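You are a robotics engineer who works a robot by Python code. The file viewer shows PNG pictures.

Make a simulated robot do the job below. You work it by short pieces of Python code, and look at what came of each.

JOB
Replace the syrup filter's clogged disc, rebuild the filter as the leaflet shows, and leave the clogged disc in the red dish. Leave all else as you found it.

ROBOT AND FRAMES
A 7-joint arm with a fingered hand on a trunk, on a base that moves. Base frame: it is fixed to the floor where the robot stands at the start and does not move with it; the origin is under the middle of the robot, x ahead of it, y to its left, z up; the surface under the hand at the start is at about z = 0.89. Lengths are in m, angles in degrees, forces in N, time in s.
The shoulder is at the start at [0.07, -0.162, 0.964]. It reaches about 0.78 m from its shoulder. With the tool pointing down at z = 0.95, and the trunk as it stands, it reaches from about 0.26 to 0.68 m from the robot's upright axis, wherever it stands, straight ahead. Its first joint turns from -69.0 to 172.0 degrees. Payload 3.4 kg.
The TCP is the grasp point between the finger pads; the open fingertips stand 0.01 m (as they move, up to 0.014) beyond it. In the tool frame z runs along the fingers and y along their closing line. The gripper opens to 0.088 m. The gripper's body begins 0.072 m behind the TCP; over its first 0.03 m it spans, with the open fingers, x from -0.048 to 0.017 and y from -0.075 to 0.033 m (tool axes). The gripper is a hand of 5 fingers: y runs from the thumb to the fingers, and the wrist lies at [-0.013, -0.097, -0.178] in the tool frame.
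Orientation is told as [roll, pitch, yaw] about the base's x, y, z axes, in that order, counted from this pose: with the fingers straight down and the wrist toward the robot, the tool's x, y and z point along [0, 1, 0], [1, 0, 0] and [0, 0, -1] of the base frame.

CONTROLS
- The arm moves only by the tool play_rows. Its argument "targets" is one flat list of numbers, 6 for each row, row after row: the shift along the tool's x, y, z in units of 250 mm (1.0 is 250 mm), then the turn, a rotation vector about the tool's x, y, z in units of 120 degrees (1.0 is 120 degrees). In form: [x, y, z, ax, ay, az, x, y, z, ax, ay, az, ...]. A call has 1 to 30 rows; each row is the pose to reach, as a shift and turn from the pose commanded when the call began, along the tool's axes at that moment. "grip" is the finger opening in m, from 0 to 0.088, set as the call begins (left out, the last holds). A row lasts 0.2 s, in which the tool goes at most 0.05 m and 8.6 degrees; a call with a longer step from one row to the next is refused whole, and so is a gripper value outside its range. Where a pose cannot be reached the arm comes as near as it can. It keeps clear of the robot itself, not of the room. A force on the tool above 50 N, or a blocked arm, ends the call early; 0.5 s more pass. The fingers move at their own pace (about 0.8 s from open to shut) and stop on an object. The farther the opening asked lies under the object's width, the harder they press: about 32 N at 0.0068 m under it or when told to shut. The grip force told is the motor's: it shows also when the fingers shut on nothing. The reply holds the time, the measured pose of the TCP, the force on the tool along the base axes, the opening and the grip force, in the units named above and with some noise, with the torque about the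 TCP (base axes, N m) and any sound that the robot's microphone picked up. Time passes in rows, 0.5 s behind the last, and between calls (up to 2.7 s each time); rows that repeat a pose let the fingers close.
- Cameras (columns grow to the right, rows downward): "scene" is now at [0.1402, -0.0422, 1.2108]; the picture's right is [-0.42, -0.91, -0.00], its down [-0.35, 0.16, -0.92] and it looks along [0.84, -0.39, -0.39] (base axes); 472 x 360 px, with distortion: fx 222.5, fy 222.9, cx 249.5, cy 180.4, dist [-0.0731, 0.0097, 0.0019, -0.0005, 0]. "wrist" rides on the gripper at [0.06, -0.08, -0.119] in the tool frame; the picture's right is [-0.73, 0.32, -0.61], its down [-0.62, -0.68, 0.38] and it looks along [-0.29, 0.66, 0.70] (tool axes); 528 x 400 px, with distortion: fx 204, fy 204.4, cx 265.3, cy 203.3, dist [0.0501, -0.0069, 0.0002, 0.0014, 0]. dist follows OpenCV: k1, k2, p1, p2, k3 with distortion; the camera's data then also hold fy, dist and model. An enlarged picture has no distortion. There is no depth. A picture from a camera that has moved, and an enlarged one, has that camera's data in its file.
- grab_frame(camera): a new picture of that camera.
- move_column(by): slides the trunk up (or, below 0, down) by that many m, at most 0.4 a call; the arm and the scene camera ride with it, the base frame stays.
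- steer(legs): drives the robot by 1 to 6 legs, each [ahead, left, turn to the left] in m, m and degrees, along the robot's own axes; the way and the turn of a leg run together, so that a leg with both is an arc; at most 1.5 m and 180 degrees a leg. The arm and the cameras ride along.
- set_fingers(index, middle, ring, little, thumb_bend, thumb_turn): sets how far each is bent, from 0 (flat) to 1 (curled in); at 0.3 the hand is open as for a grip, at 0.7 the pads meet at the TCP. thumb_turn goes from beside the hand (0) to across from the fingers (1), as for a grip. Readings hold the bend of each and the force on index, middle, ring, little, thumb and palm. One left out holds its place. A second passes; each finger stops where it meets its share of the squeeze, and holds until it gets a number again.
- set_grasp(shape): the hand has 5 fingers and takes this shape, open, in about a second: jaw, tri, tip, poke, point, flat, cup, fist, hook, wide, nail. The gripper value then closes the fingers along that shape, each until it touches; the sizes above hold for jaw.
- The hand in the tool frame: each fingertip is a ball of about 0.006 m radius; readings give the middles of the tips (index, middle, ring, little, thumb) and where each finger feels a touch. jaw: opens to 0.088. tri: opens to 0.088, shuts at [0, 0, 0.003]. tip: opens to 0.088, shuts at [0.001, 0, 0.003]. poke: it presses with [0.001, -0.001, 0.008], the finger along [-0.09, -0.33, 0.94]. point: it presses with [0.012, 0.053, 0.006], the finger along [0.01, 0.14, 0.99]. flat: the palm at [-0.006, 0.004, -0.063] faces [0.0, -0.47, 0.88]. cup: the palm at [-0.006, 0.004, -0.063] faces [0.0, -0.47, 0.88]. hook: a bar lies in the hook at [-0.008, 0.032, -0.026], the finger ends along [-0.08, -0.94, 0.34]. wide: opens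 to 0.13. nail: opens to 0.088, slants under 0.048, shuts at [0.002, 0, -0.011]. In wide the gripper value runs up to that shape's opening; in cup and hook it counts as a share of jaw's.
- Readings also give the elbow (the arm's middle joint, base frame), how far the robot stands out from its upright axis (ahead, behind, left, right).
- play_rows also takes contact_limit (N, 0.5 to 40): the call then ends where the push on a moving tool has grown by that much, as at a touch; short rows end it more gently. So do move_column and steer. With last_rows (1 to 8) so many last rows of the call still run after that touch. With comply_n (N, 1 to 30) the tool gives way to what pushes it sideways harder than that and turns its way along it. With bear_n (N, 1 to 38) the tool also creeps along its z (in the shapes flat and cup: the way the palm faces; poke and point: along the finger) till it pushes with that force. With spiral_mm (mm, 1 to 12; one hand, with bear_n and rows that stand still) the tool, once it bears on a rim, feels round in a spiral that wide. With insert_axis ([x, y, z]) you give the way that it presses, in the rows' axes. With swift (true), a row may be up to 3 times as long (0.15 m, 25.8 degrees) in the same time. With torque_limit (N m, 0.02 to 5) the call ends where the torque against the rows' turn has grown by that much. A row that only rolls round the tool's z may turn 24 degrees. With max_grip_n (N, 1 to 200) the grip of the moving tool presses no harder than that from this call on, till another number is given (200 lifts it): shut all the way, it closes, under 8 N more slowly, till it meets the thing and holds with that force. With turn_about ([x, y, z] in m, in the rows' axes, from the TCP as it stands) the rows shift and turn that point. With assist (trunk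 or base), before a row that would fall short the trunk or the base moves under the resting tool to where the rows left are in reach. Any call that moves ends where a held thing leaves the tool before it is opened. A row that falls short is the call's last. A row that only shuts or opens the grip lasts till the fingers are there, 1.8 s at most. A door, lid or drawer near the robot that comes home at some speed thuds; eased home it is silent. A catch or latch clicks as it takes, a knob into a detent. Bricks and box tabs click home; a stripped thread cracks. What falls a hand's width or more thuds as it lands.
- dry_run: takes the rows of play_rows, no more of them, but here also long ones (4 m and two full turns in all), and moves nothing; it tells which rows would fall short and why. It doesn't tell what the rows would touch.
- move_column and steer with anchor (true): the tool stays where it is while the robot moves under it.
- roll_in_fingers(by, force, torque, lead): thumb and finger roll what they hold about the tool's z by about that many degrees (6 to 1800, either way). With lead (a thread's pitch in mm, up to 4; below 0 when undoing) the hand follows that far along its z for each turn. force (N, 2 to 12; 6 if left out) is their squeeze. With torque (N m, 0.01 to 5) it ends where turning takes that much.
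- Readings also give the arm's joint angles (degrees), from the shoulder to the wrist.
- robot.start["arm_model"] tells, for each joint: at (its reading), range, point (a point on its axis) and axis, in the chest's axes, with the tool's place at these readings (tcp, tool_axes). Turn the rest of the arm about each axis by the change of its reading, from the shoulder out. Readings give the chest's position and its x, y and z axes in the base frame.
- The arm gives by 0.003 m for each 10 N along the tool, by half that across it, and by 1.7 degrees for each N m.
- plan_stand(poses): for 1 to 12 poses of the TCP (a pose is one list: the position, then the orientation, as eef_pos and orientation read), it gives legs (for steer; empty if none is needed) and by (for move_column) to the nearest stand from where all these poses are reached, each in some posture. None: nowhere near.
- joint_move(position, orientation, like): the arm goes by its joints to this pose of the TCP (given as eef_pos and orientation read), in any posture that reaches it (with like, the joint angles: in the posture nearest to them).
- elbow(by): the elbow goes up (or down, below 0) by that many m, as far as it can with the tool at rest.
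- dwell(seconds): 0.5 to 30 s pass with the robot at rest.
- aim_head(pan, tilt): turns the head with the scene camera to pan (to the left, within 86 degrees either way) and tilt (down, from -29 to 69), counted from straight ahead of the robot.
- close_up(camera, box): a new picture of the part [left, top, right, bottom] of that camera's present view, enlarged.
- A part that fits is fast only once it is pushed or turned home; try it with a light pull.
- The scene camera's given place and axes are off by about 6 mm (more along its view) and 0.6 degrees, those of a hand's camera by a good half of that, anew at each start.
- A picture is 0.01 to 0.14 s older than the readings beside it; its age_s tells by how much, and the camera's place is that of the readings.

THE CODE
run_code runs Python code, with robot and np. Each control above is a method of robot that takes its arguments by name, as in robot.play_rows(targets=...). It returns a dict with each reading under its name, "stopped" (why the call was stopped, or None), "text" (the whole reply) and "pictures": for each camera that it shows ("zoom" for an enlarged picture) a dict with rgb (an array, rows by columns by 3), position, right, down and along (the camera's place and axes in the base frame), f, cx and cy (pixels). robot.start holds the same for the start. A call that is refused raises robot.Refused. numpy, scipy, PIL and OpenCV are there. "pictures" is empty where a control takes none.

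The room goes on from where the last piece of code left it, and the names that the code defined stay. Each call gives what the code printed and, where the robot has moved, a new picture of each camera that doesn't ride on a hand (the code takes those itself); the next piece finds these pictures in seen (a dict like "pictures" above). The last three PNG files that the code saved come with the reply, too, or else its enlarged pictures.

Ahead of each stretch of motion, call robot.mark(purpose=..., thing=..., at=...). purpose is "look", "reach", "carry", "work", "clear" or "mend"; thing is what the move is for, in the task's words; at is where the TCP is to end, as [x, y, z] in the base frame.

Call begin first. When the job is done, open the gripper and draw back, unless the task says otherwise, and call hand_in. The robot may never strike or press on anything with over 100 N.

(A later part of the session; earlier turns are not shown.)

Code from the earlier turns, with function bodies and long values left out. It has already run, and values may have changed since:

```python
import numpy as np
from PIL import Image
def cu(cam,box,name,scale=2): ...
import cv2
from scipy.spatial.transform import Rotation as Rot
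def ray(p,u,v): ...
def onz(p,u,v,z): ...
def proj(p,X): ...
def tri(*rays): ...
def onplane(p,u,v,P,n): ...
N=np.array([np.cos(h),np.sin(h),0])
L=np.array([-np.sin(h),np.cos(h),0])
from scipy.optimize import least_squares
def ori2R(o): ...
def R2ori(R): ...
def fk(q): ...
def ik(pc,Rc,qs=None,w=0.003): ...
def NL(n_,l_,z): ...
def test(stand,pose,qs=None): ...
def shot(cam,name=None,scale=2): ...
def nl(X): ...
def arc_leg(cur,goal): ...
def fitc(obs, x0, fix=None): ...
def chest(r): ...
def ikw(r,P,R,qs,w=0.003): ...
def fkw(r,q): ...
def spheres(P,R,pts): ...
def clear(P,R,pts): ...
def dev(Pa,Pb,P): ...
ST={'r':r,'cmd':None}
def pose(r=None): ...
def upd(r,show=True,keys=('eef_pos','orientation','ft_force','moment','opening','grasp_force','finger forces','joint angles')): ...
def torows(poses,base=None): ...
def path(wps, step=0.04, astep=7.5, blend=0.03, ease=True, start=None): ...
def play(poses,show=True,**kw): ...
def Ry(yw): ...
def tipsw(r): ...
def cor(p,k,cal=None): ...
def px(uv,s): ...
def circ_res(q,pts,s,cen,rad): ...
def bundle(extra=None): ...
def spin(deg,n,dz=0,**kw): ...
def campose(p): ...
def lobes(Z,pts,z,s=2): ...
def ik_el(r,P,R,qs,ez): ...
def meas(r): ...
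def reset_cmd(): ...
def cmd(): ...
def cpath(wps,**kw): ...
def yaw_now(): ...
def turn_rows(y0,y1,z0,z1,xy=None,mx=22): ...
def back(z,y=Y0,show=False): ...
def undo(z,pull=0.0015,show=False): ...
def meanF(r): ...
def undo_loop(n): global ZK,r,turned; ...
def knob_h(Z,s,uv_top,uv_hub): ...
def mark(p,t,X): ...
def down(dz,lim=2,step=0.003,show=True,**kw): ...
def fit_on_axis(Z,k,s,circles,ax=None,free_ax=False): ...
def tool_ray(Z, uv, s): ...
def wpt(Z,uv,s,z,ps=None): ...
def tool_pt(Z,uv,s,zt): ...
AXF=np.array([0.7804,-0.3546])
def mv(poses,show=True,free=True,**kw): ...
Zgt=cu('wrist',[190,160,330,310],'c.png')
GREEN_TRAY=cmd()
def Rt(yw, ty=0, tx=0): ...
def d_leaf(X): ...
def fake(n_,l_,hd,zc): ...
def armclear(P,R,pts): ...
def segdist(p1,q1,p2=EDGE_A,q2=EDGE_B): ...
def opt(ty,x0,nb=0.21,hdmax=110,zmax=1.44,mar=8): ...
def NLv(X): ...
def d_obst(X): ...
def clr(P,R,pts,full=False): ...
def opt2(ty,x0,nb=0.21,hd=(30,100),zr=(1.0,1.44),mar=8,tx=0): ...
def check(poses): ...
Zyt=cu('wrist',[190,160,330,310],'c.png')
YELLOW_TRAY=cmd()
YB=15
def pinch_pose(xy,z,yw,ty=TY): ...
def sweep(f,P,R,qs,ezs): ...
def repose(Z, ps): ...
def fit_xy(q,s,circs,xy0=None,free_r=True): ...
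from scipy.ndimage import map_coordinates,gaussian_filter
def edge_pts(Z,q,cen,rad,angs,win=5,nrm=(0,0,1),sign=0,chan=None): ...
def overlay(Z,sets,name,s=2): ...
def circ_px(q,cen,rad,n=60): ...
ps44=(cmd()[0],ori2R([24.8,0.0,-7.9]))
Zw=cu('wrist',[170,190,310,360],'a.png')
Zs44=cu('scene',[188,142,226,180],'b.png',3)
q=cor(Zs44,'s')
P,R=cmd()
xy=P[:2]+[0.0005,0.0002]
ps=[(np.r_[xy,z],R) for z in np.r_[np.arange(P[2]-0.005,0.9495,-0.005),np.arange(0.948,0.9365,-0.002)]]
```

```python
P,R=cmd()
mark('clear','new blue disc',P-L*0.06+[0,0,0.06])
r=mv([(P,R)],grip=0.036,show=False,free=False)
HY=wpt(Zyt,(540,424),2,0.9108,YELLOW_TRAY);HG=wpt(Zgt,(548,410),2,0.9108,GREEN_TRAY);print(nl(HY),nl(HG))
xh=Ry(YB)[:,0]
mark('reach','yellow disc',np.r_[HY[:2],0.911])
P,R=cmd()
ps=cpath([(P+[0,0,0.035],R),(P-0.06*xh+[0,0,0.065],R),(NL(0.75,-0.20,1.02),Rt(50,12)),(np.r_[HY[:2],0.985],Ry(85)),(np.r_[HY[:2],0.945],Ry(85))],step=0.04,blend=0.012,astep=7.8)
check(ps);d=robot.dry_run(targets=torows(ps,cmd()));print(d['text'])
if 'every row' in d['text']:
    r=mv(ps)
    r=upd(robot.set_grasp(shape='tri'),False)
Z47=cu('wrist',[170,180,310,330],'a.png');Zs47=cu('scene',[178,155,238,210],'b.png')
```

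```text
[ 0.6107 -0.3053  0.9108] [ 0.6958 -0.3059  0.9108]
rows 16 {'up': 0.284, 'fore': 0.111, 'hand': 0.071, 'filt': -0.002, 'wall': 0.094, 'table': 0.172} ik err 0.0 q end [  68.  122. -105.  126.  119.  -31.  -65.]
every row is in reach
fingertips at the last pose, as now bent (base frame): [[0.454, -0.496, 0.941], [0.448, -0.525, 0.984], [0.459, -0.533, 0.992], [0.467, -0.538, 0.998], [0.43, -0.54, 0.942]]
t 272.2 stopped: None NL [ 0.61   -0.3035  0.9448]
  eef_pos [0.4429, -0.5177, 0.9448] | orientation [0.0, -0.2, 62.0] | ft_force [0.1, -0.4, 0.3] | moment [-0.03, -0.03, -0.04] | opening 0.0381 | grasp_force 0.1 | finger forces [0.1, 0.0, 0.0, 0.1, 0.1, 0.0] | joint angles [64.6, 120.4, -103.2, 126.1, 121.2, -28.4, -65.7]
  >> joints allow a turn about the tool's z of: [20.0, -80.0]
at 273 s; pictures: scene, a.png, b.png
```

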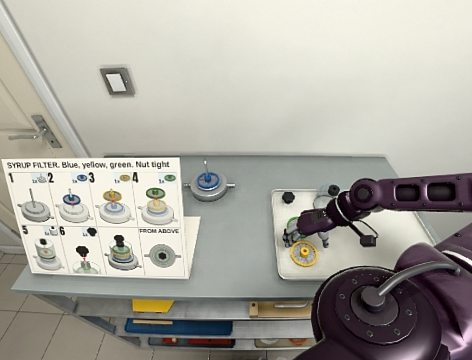

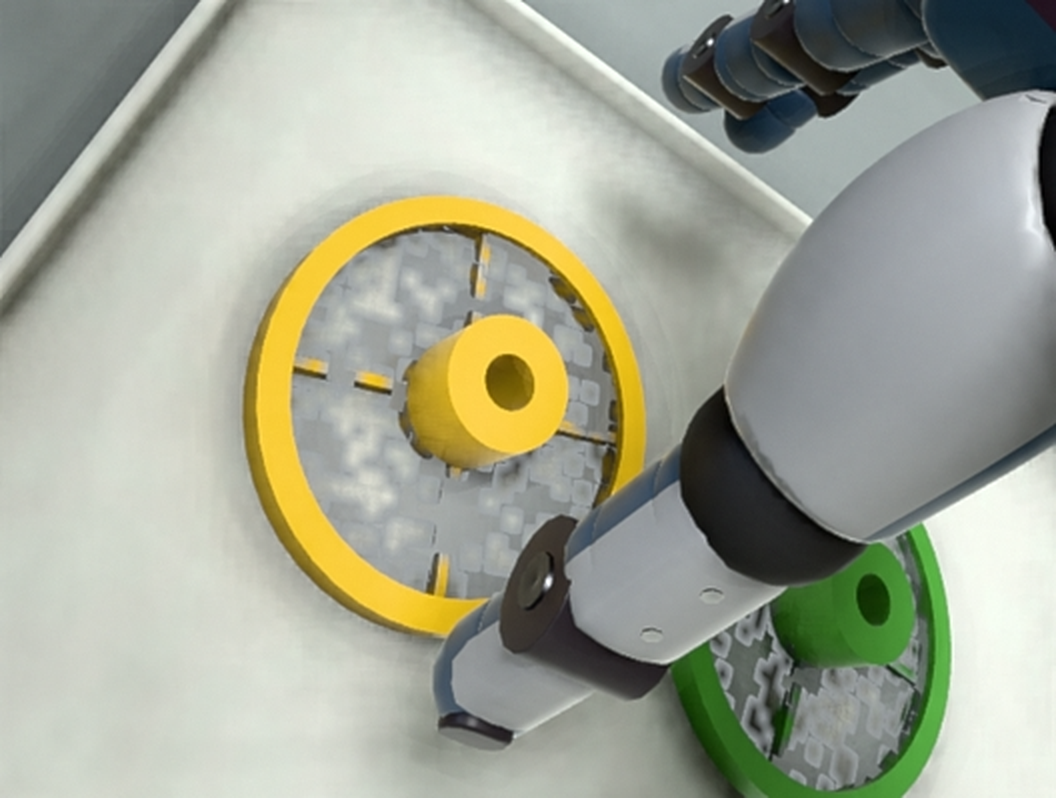

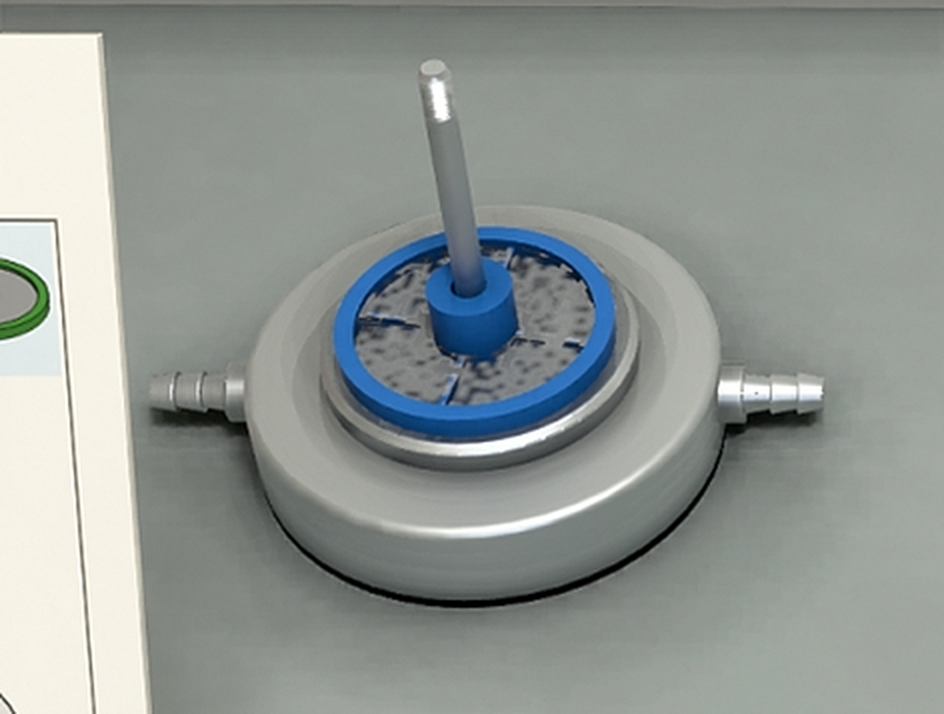

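```python
H=wpt(Z47,(510,382),2,0.9108);print(nl(H),nl(cmd()[0]))
def pick(H,z,yw,op=0.036,f=12):
    Rr=Ry(yw)
    r=mv(cpath([(np.r_[H[:2],z+0.018],Rr),(np.r_[H[:2],z],Rr)],step=0.005,ease=False,blend=0.004),contact_limit=2.5,grip=op)
    P,R=cmd()
    r=mv([(P,R)]*3,grip=0.0,max_grip_n=f,free=False);print(r['fingertips']);return r
r=pick(H,0.9112,85)
Z48=cu('wrist',[190,160,330,310],'a.png')
```

```text
[ 0.61   -0.3062  0.9108] [ 0.6106 -0.3034  0.9449]
t 275.0 stopped: None NL [ 0.6103 -0.3071  0.9105]
  eef_pos [0.4418, -0.5211, 0.9105] | orientation [0.0, -0.2, 62.0] | ft_force [-0.8, 0.3, 0.6] | moment [0.02, -0.01, 0.0] | opening 0.0355 | grasp_force 0.0 | finger forces [0.0, 0.0, 0.1, 0.1, 0.0, 0.0] | joint angles [67.4, 116.9, -111.6, 122.7, 122.2, -24.1, -70.8]
  >> joints allow a turn about the tool's z of: [20.0, -90.0]
t 276.7 stopped: None NL [ 0.61   -0.3069  0.9108]
  eef_pos [0.4416, -0.5208, 0.9108] | orientation [0.0, -0.2, 62.0] | ft_force [-0.1, 0.0, 0.1] | moment [0.0, -0.03, -0.03] | opening 0.0143 | grasp_force 8.2 | finger forces [5.2, 3.8, 0.0, 0.0, 8.4, 0.0] | joint angles [67.4, 116.9, -111.5, 122.7, 122.2, -24.1, -70.7]
  >> mean force: [0.15, 0.03, 0.01]
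  >> touch: [[0.0043, 0.008, 0.0031], [-0.0047, 0.0089, 0.0024], -, -, [-0.0007, -0.0103, 0.0027]]
  >> joints allow a turn about the tool's z of: [20.0, -90.0]
[[0.0075, 0.0113, 0.0024], [-0.0074, 0.0124, 0.0036], [-0.0209, -0.0061, -0.0504], [-0.0303, -0.0064, -0.0555], [-0.0011, -0.0147, 0.0025]]
at 277 s; pictures: scene, a.png
```

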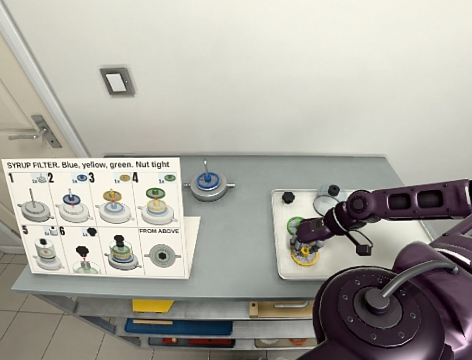

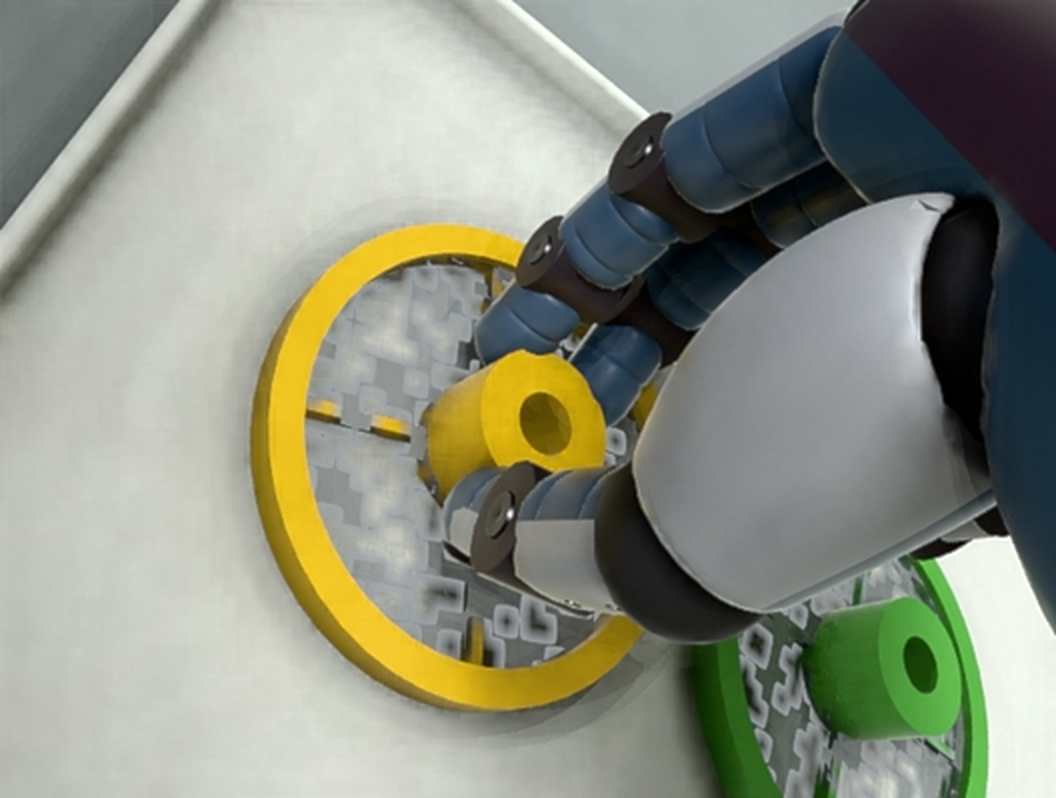

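```python
def to_rod(zh,yw0,name,via=(0.78,-0.14),up=0.05,ztr=1.056):
    P,R=cmd()
    ps=cpath([(P+[0,0,up],R),(NL(*via,ztr-0.006),Ry((yw0+75*2)/3)),(np.r_[AXF,ztr],Ry(75)),(np.r_[AXF,zh],Ry(75))],step=0.038,blend=0.015)
    check(ps);return mv(ps)
mark('carry','yellow disc',np.r_[AXF,0.961])
r=to_rod(1.040,85,'yellow');print(cmd()[0],R2ori(cmd()[1]))
def views(zb,zbelow):
    # zb: underside of the held disc; zbelow: underside of the top disc on the rod
    global Zw,Zsc,qw,qs_
    Pm_,Rm_=meas(ST['r'])
    Zw=cu('wrist',[150,180,310,330],'a.png');qw=repose(Zw,(cmd()[0],Rm_))
    overlay(Zw,[(circ_px(qw,np.r_[AXF,zbelow+0.006],0.0358),(255,0,0)),(circ_px(qw,np.r_[AXF,zbelow+0.018],0.011,24),(255,0,0)),(circ_px(qw,np.r_[AXF,zb+0.006],0.0358),(255,0,255)),(circ_px(qw,np.r_[AXF,zb+0.018],0.0045,16),(255,0,255))],'a.png',3)
    Zsc=cu('scene',[180,142,234,192],'b.png',3);qs_=cor(Zsc,'s')
    overlay(Zsc,[(circ_px(qs_,np.r_[AXF,zb+0.006],0.0358),(255,0,255)),(circ_px(qs_,np.r_[AXF,zbelow+0.006],0.0358),(255,0,0)),(circ_px(qs_,np.r_[AXF,zb+0.018],0.0045,16),(255,0,255))],'b.png',3)
views(cmd()[0][2]-0.018,0.925)
```

```text
rows 15 {'up': 0.245, 'fore': 0.148, 'hand': 0.082, 'filt': 0.04, 'wall': 0.117, 'table': 0.161} ik err 0.0 q end [ 85.  58. -84.  65. 103. -57. -28.]
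t 280.8 stopped: None NL [ 0.8566 -0.0205  1.0389]
  eef_pos [0.7805, -0.3536, 1.0389] | orientation [0.0, 0.1, 52.4] | ft_force [-0.8, -0.5, -0.6] | moment [0.01, -0.01, -0.01] | opening 0.0118 | grasp_force 8.3 | finger forces [4.6, 3.9, 0.0, 0.0, 8.1, 0.1] | joint angles [74.0, 56.4, -63.2, 66.3, 91.8, -64.9, -26.0]
  >> touch: [[0.0062, 0.0083, 0.0038], [-0.0054, 0.009, 0.0028], -, -, [0.0001, -0.0108, 0.0034]]
  >> joints allow a turn about the tool's z of: [120.0, -30.0]
[ 0.7806 -0.3536  1.0389] [ 0.0081  0.0179 52.0817]
at 281 s; pictures: scene, a.png, b.png
```

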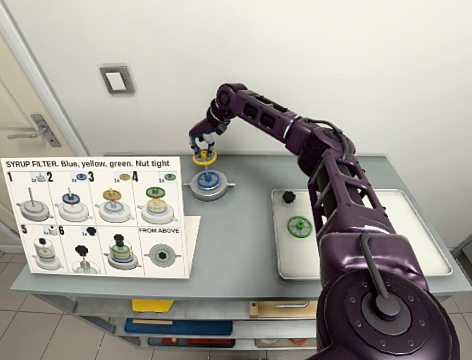

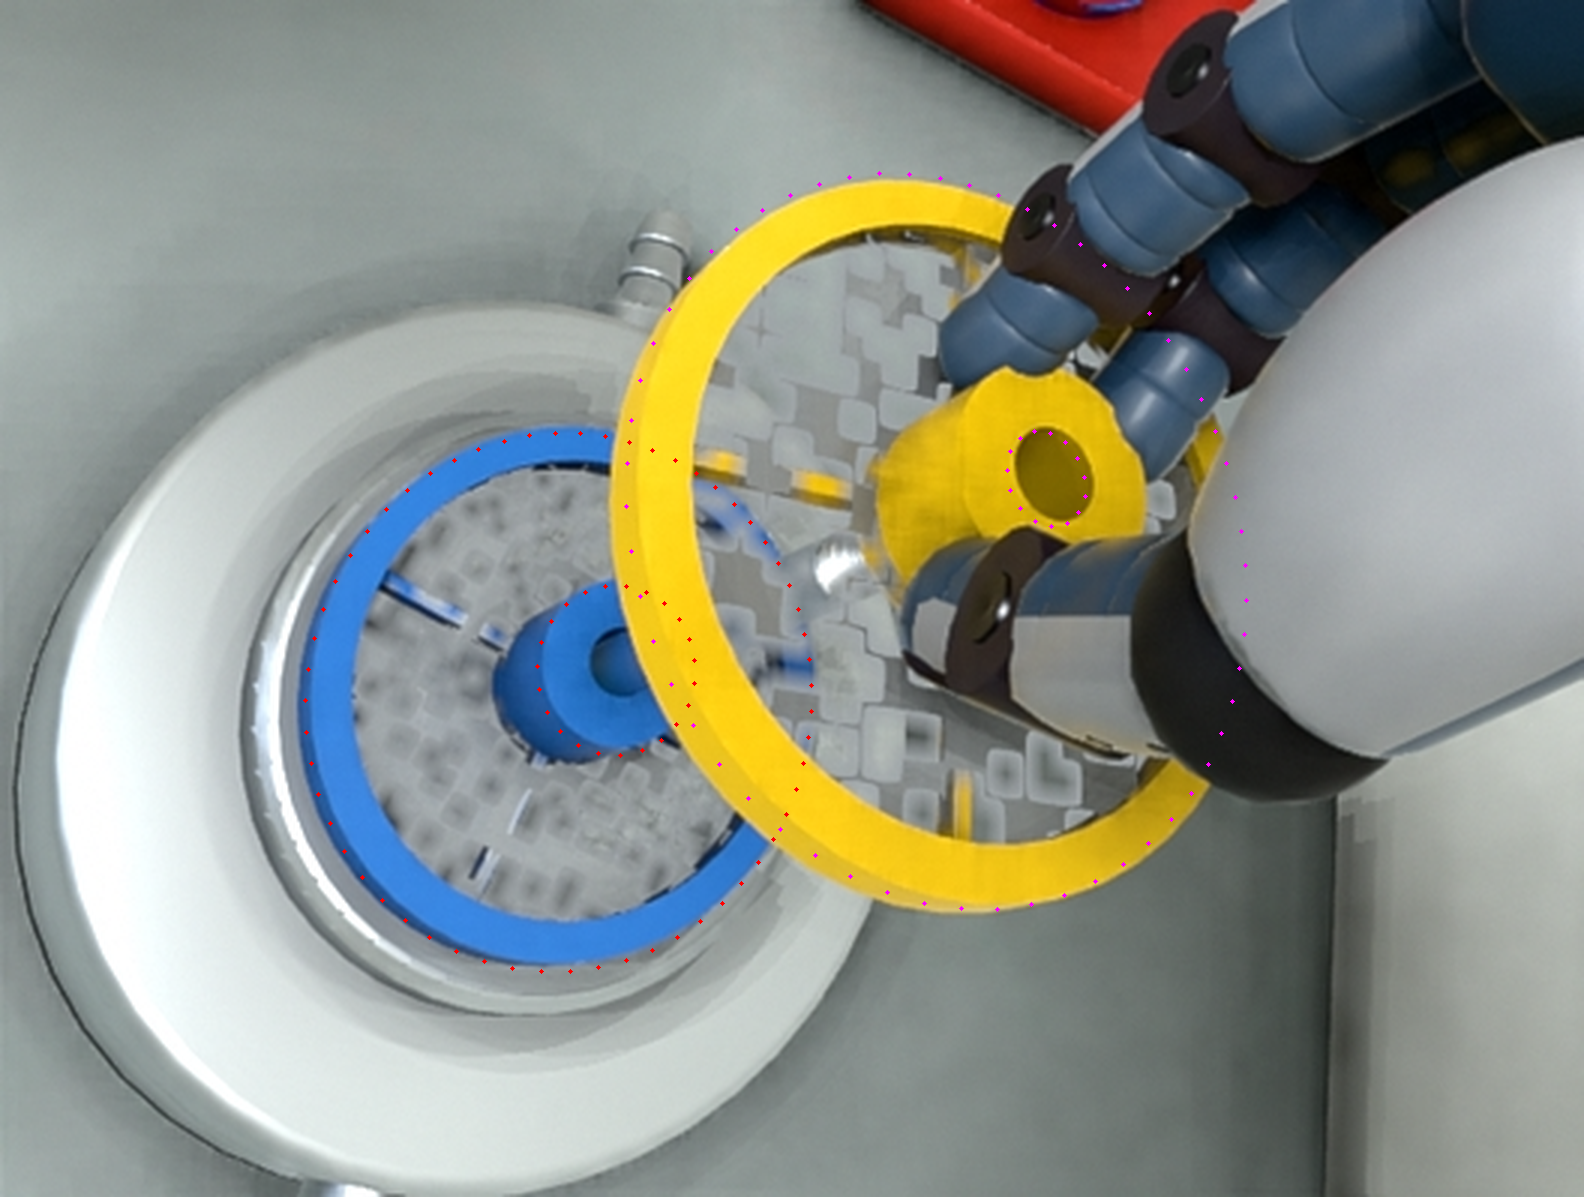

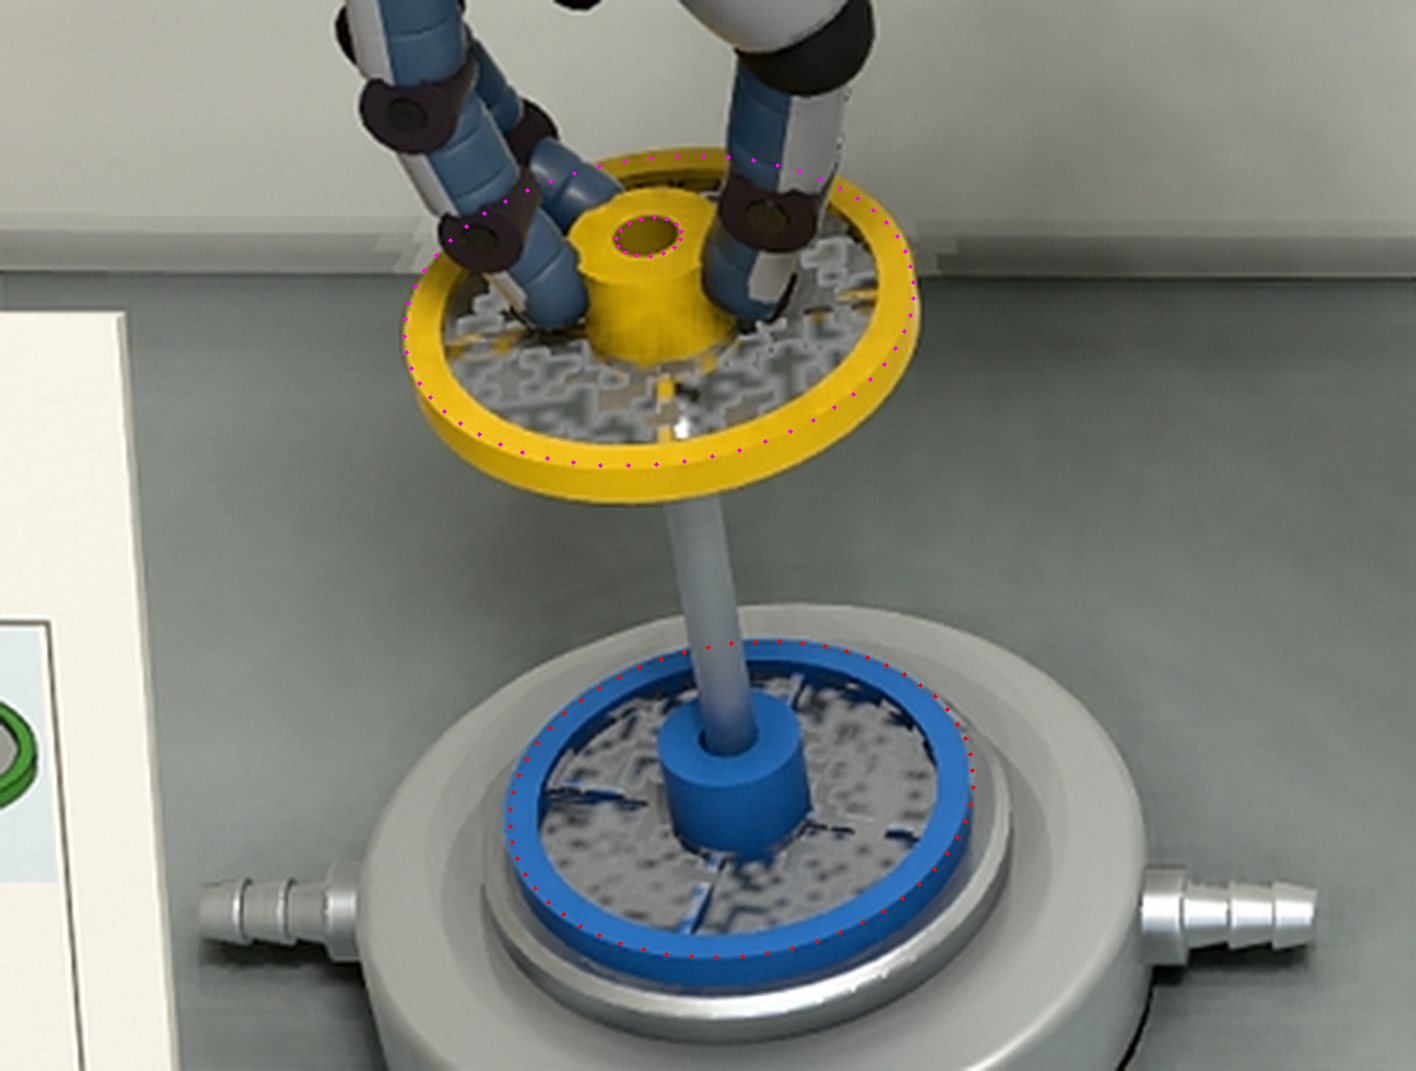

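```python
def circ_res3(q,pts,s,cen,rad,n):
    e1=np.cross([0,1,0],n);e1/=np.linalg.norm(e1);e2=np.cross(n,e1)
    th=np.linspace(0,2*np.pi,361);C=proj(q,cen+rad*(np.outer(np.cos(th),e1)+np.outer(np.sin(th),e2)))
    U=px(pts,s);A=C[:-1];D=C[1:]-C[:-1];out=[]
    for u in U:
        i=np.argmin(np.linalg.norm(A+D/2-u,axis=1));out.append((D[i][0]*(u-A[i])[1]-D[i][1]*(u-A[i])[0])/np.linalg.norm(D[i]))
    return np.array(out)
def fit_disc(q,s,circs,pts0,c0,tilt=True):
    # circs: (radius,height over underside,points); pts0: (height,uv) centre points. returns underside centre, tilt
    def f(v):
        n=np.array([v[3],v[4],1.]);n/=np.linalg.norm(n)
        res=[circ_res3(q,p,s,v[:3]+n*h,rad,n) for rad,h,p in circs]+[proj(q,v[:3]+n*h)[0]-px(uv,s) for h,uv in pts0]
        res.append([(v[2]-c0[2])/0.0008]);res.append(v[3:5]/(0.1 if tilt else 1e-4))
        return np.concatenate(res)
    o=least_squares(f,np.r_[c0,0,0],x_scale=[.001,.001,.001,.02,.02]);return o.x[:3],np.round(np.degrees(o.x[3:]),1),round(float(o.fun.std()),2)
zb=cmd()[0][2]-0.018
print('wrist yellow',fit_disc(qw,3,[(0.036,0.006,[(900,179),(830,188),(770,213),(720,255),(975,190),(1010,205),(1040,904),(1120,868),(1180,820)]),(0.036,0,[(611,490),(625,600),(680,730),(770,840),(870,900)])],[(0.018,(1054,474))],np.r_[AXF,zb]))
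print('wrist blue',fit_disc(qw,3,[(0.036,0.006,[(560,426),(470,446),(400,492),(740,880),(690,923),(600,960)]),(0.036,0,[(300,720),(320,820),(370,895),(450,948)])],[],np.r_[AXF,0.925],False))
print('scene yellow',fit_disc(qs_,3,[(0.036,0.006,[(402,335),(430,265),(580,163),(690,148),(850,182),(905,240),(919,300)]),(0.036,0,[(420,420),(480,475),(560,498),(640,504),(760,483),(860,425),(905,370)])],[(0.018,(647,235))],np.r_[AXF,zb]))
print('scene blue',fit_disc(qs_,3,[(0.036,0.006,[(504,815),(530,740),(600,680),(680,647),(780,639),(870,658),(940,705),(971,770)]),(0.036,0,[(530,900),(590,960),(700,988),(820,970),(910,920)])],[(0.018,(725,738))],np.r_[AXF,0.925],False))
print('rod',onplane(qs_,*px((694,510),3),np.r_[AXF,0],N),onplane(qs_,*px((726,720),3),np.r_[AXF,0],N))
```

```text
wrist yellow (array([ 0.782 , -0.3546,  1.0201]), array([1.4, 1.6]), 0.6)
wrist blue (array([ 0.7813, -0.3536,  0.9247]), array([ 0., -0.]), 0.34)
scene yellow (array([ 0.7799, -0.3547,  1.0215]), array([-1.3,  2. ]), 0.72)
scene blue (array([ 0.7806, -0.3539,  0.9253]), array([-0.,  0.]), 0.65)
rod [ 0.7804 -0.3545  0.9888] [ 0.7806 -0.354   0.9466]
at 281 s; pictures: none, as the robot has not moved
```

```python
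P,R=cmd();R2=Rot.from_euler('x',1.6,degrees=True).as_matrix()@R;xy=P[:2]+[-0.0002,0.0001]
def slide(xy,R2,zseat,lim=3.5):
    P,R=cmd()
    zs=np.r_[P[2]-0.002,np.arange(P[2]-0.004,P[2]-0.017,-0.003)]
    zs=np.r_[zs,np.linspace(zs[-1],zseat+0.005,max(2,int((zs[-1]-zseat)/0.0065)))[1:],zseat+0.002,zseat-0.001,zseat-0.004]
    r=mv([(np.r_[xy,z],R2) for z in zs],contact_limit=lim,free=False);print(cmd()[0]);return r
r=slide(xy,R2,0.961)
Z49=cu('wrist',[190,160,330,310],'a.png');Zs49=cu('scene',[180,145,230,195],'b.png')
```

```text
t 285.7 stopped: stopped in row 17: the force on the tool changed by as much as was asked; the commanded pose now lies on the row's line, as far along as the tool got NL [ 0.8558 -0.0213  0.9604]
  eef_pos [0.7794, -0.354, 0.9604] | orientation [1.0, -1.1, 52.4] | ft_force [0.1, -0.6, 1.3] | moment [-0.03, 0.01, -0.02] | opening 0.0127 | grasp_force 10.6 | finger forces [7.7, 6.3, 0.0, 0.1, 10.2, 0.0] | joint angles [63.7, 54.7, -61.4, 62.5, 93.8, -55.7, -32.2]
  >> touch: [[0.0048, 0.0079, 0.0034], [-0.004, 0.0088, 0.0025], -, -, [0.0002, -0.011, 0.0022]]
  >> joints allow a turn about the tool's z of: [130.0, -30.0]
  >> stopped in row 17: the force on the tool changed by as much as was asked; the commanded pose now lies on the row's line, as far along as the tool got
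[ 0.7804 -0.3535  0.9606]
at 286 s; pictures: scene, a.png, b.png
```

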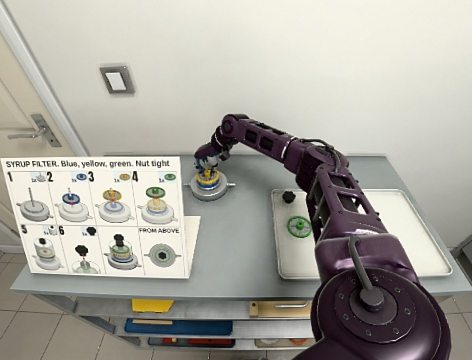

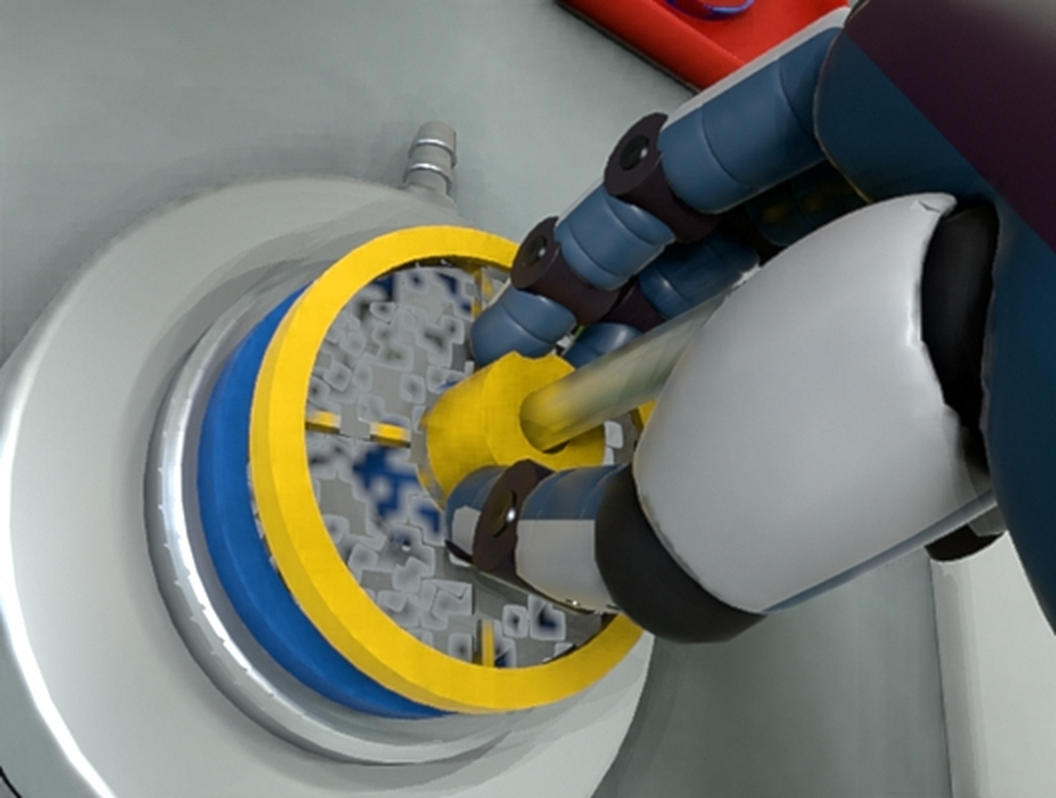

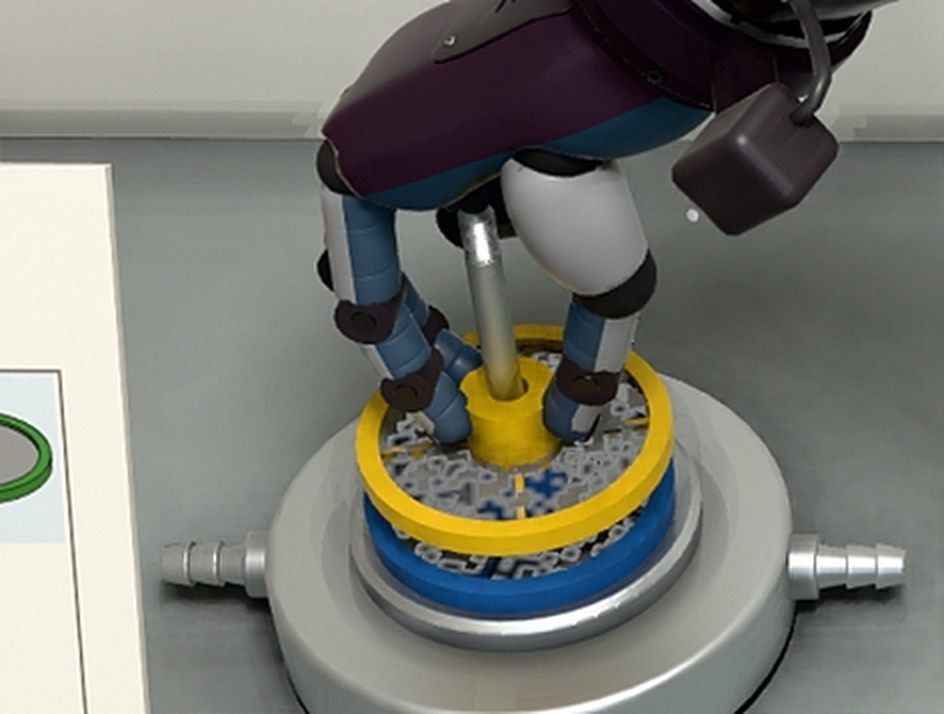

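```python
def leave_to(H,zh,yw,op,name,what,zt,via=(0.80,-0.13),grip2=None):
    P,R=cmd()
    mark('clear',what,np.r_[AXF,1.045])
    r=mv([(P,R)],grip=op,show=False,free=False)
    mark('reach',name,np.r_[H[:2],zt])
    ps=cpath([(np.r_[P[:2],1.048],Ry(75)),(NL(*via,1.05),Ry((yw+75*2)/3)),(np.r_[H[:2],zh+0.035],Ry(yw)),(np.r_[H[:2],zh],Ry(yw))],step=0.04,blend=0.012)
    check(ps)
    return mv(ps) if grip2 is None else mv(ps,grip=grip2)
r=leave_to(HG,0.94,70,0.036,'green disc','yellow disc',0.911)
Z50=cu('wrist',[170,180,310,330],'a.png');Zs50=cu('scene',[178,155,238,210],'b.png')
```

```text
rows 14 {'up': 0.238, 'fore': 0.14, 'hand': 0.083, 'filt': -0.013, 'wall': 0.117, 'table': 0.173} ik err 0.0 q end [  70.  114. -102.  113.  117.  -29.  -50.]
t 290.9 stopped: None NL [ 0.696  -0.3066  0.94  ]
  eef_pos [0.5209, -0.5542, 0.94] | orientation [0.2, 0.0, 47.2] | ft_force [0.4, -0.4, 0.2] | moment [0.04, -0.03, -0.05] | opening 0.0346 | grasp_force 0.2 | finger forces [0.0, 0.0, 0.0, 0.0, 0.0, 0.0] | joint angles [60.3, 113.1, -95.9, 113.1, 124.3, -25.3, -54.5]
  >> joints allow a turn about the tool's z of: [10.0, -70.0]
at 291 s; pictures: scene, a.png, b.png
```

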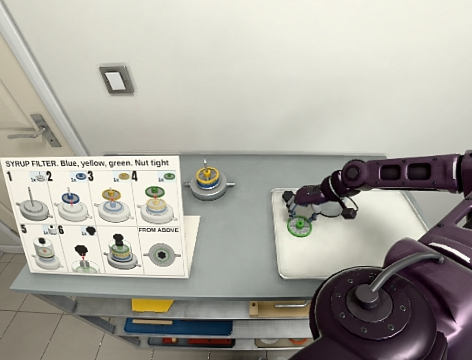

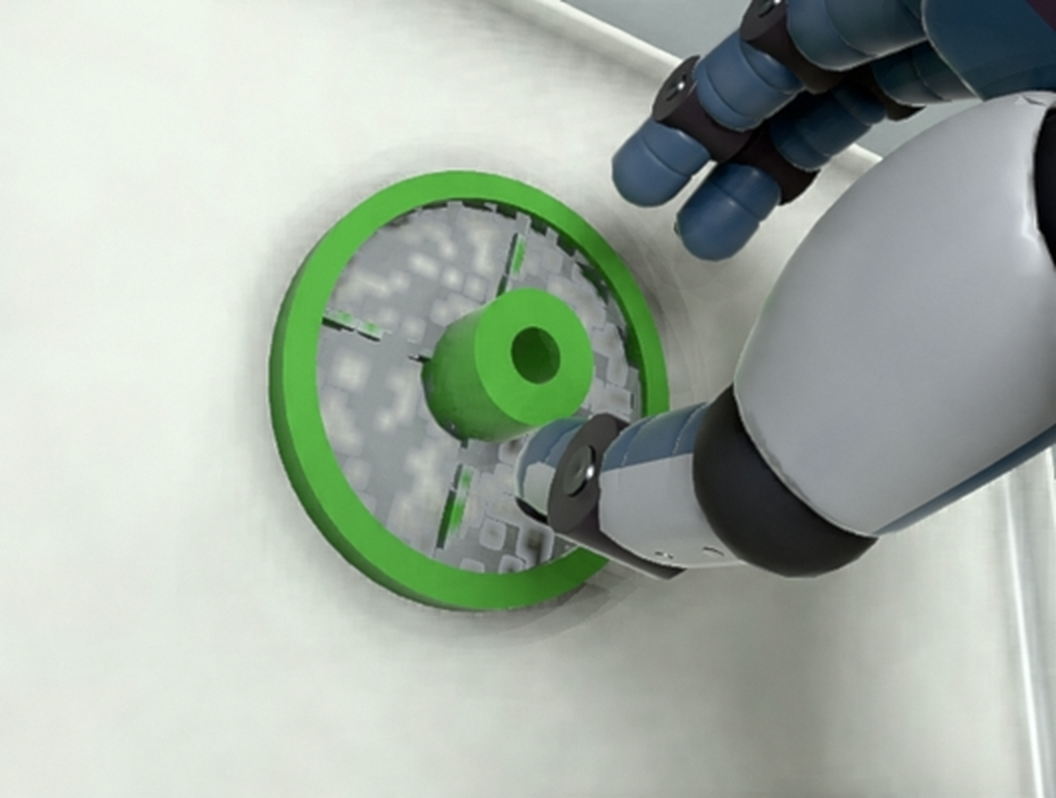

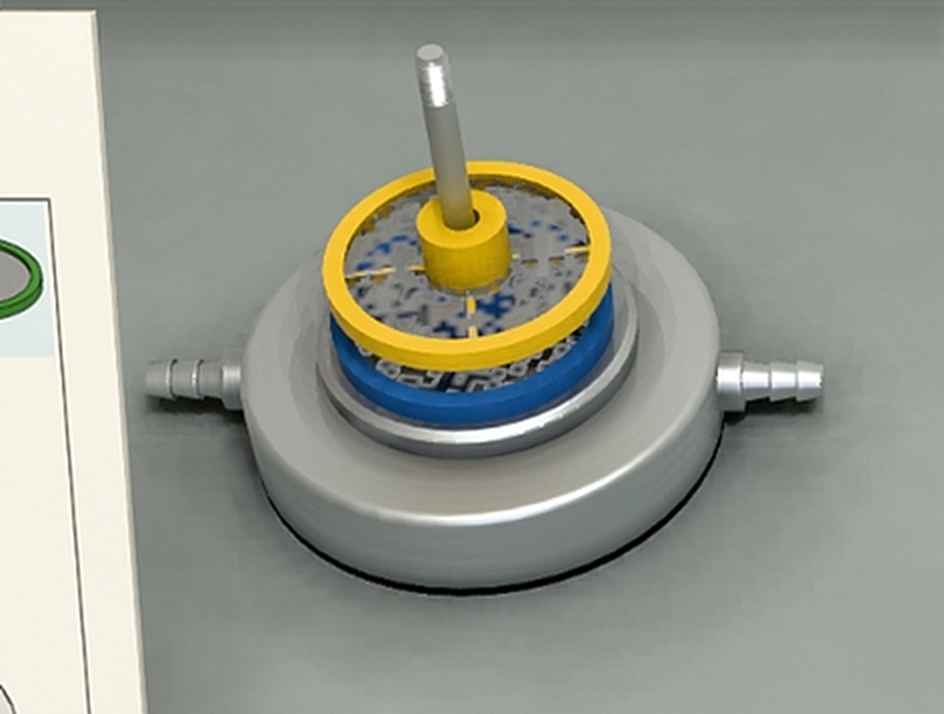

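```python
H=wpt(Z50,(535,355),2,0.9108);print(nl(H),nl(cmd()[0]))
r=pick(H,0.9108,70)
Z51=cu('wrist',[190,160,330,310],'c.png')
assert r['grasp_force']>4 and 0.008<r['opening']<0.022
mark('carry','green disc',np.r_[AXF,0.979])
r=to_rod(1.040,70,'green',via=(0.80,-0.14));print(cmd()[0],R2ori(cmd()[1]))
views(cmd()[0][2]-0.018,0.943)
```

```text
[ 0.6955 -0.3055  0.9108] [ 0.6955 -0.3067  0.9402]
t 292.7 stopped: None NL [ 0.6942 -0.3052  0.9107]
  eef_pos [0.5198, -0.5522, 0.9107] | orientation [0.2, 0.0, 47.2] | ft_force [-1.0, 0.2, -0.8] | moment [0.03, -0.02, -0.02] | opening 0.0346 | grasp_force 0.0 | finger forces [0.0, 0.0, 0.1, 0.0, 0.0, 0.0] | joint angles [61.9, 109.7, -101.9, 110.9, 125.9, -21.2, -58.2]
  >> joints allow a turn about the tool's z of: [10.0, -80.0]
t 294.4 stopped: None NL [ 0.6941 -0.3051  0.9108]
  eef_pos [0.5197, -0.5521, 0.9108] | orientation [0.2, 0.0, 47.2] | ft_force [-0.2, 0.6, 0.3] | moment [-0.02, 0.0, 0.0] | opening 0.0115 | grasp_force 8.3 | finger forces [4.6, 3.4, 0.0, 0.1, 8.0, 0.0] | joint angles [61.9, 109.7, -101.8, 110.9, 125.8, -21.2, -58.1]
  >> mean force: [-0.04, 0.08, -0.09]
  >> touch: [[0.0063, 0.0066, 0.0043], [-0.0045, 0.008, 0.0042], -, -, [-0.0007, -0.0126, 0.0028]]
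  >> joints allow a turn about the tool's z of: [10.0, -80.0]
[[0.0081, 0.01, 0.004], [-0.007, 0.0121, 0.0029], [-0.02, -0.0058, -0.0516], [-0.0303, -0.0069, -0.0557], [-0.0013, -0.0161, 0.0038]]
rows 13 {'up': 0.246, 'fore': 0.148, 'hand': 0.082, 'filt': 0.04, 'wall': 0.117, 'table': 0.162} ik err 0.0 q end [ 86.  58. -84.  66. 103. -57. -27.]
t 298.3 stopped: None NL [ 0.8568 -0.0226  1.0391]
  eef_pos [0.7798, -0.3556, 1.0391] | orientation [0.0, 0.4, 51.7] | ft_force [-0.3, -0.4, -0.6] | moment [0.04, -0.02, 0.0] | opening 0.0123 | grasp_force 8.4 | finger forces [5.3, 4.3, 0.0, 0.1, 8.8, 0.0] | joint angles [71.7, 55.9, -58.9, 66.4, 89.1, -66.4, -25.4]
  >> touch: [[0.0051, 0.0065, 0.0044], [-0.0053, 0.0079, 0.0027], -, -, [-0.001, -0.0112, 0.0023]]
  >> joints allow a turn about the tool's z of: [120.0, -30.0]
[ 0.7799 -0.3555  1.0394] [-0.0145  0.0551 51.9376]
at 298 s; pictures: scene, c.png, a.png, b.png
```

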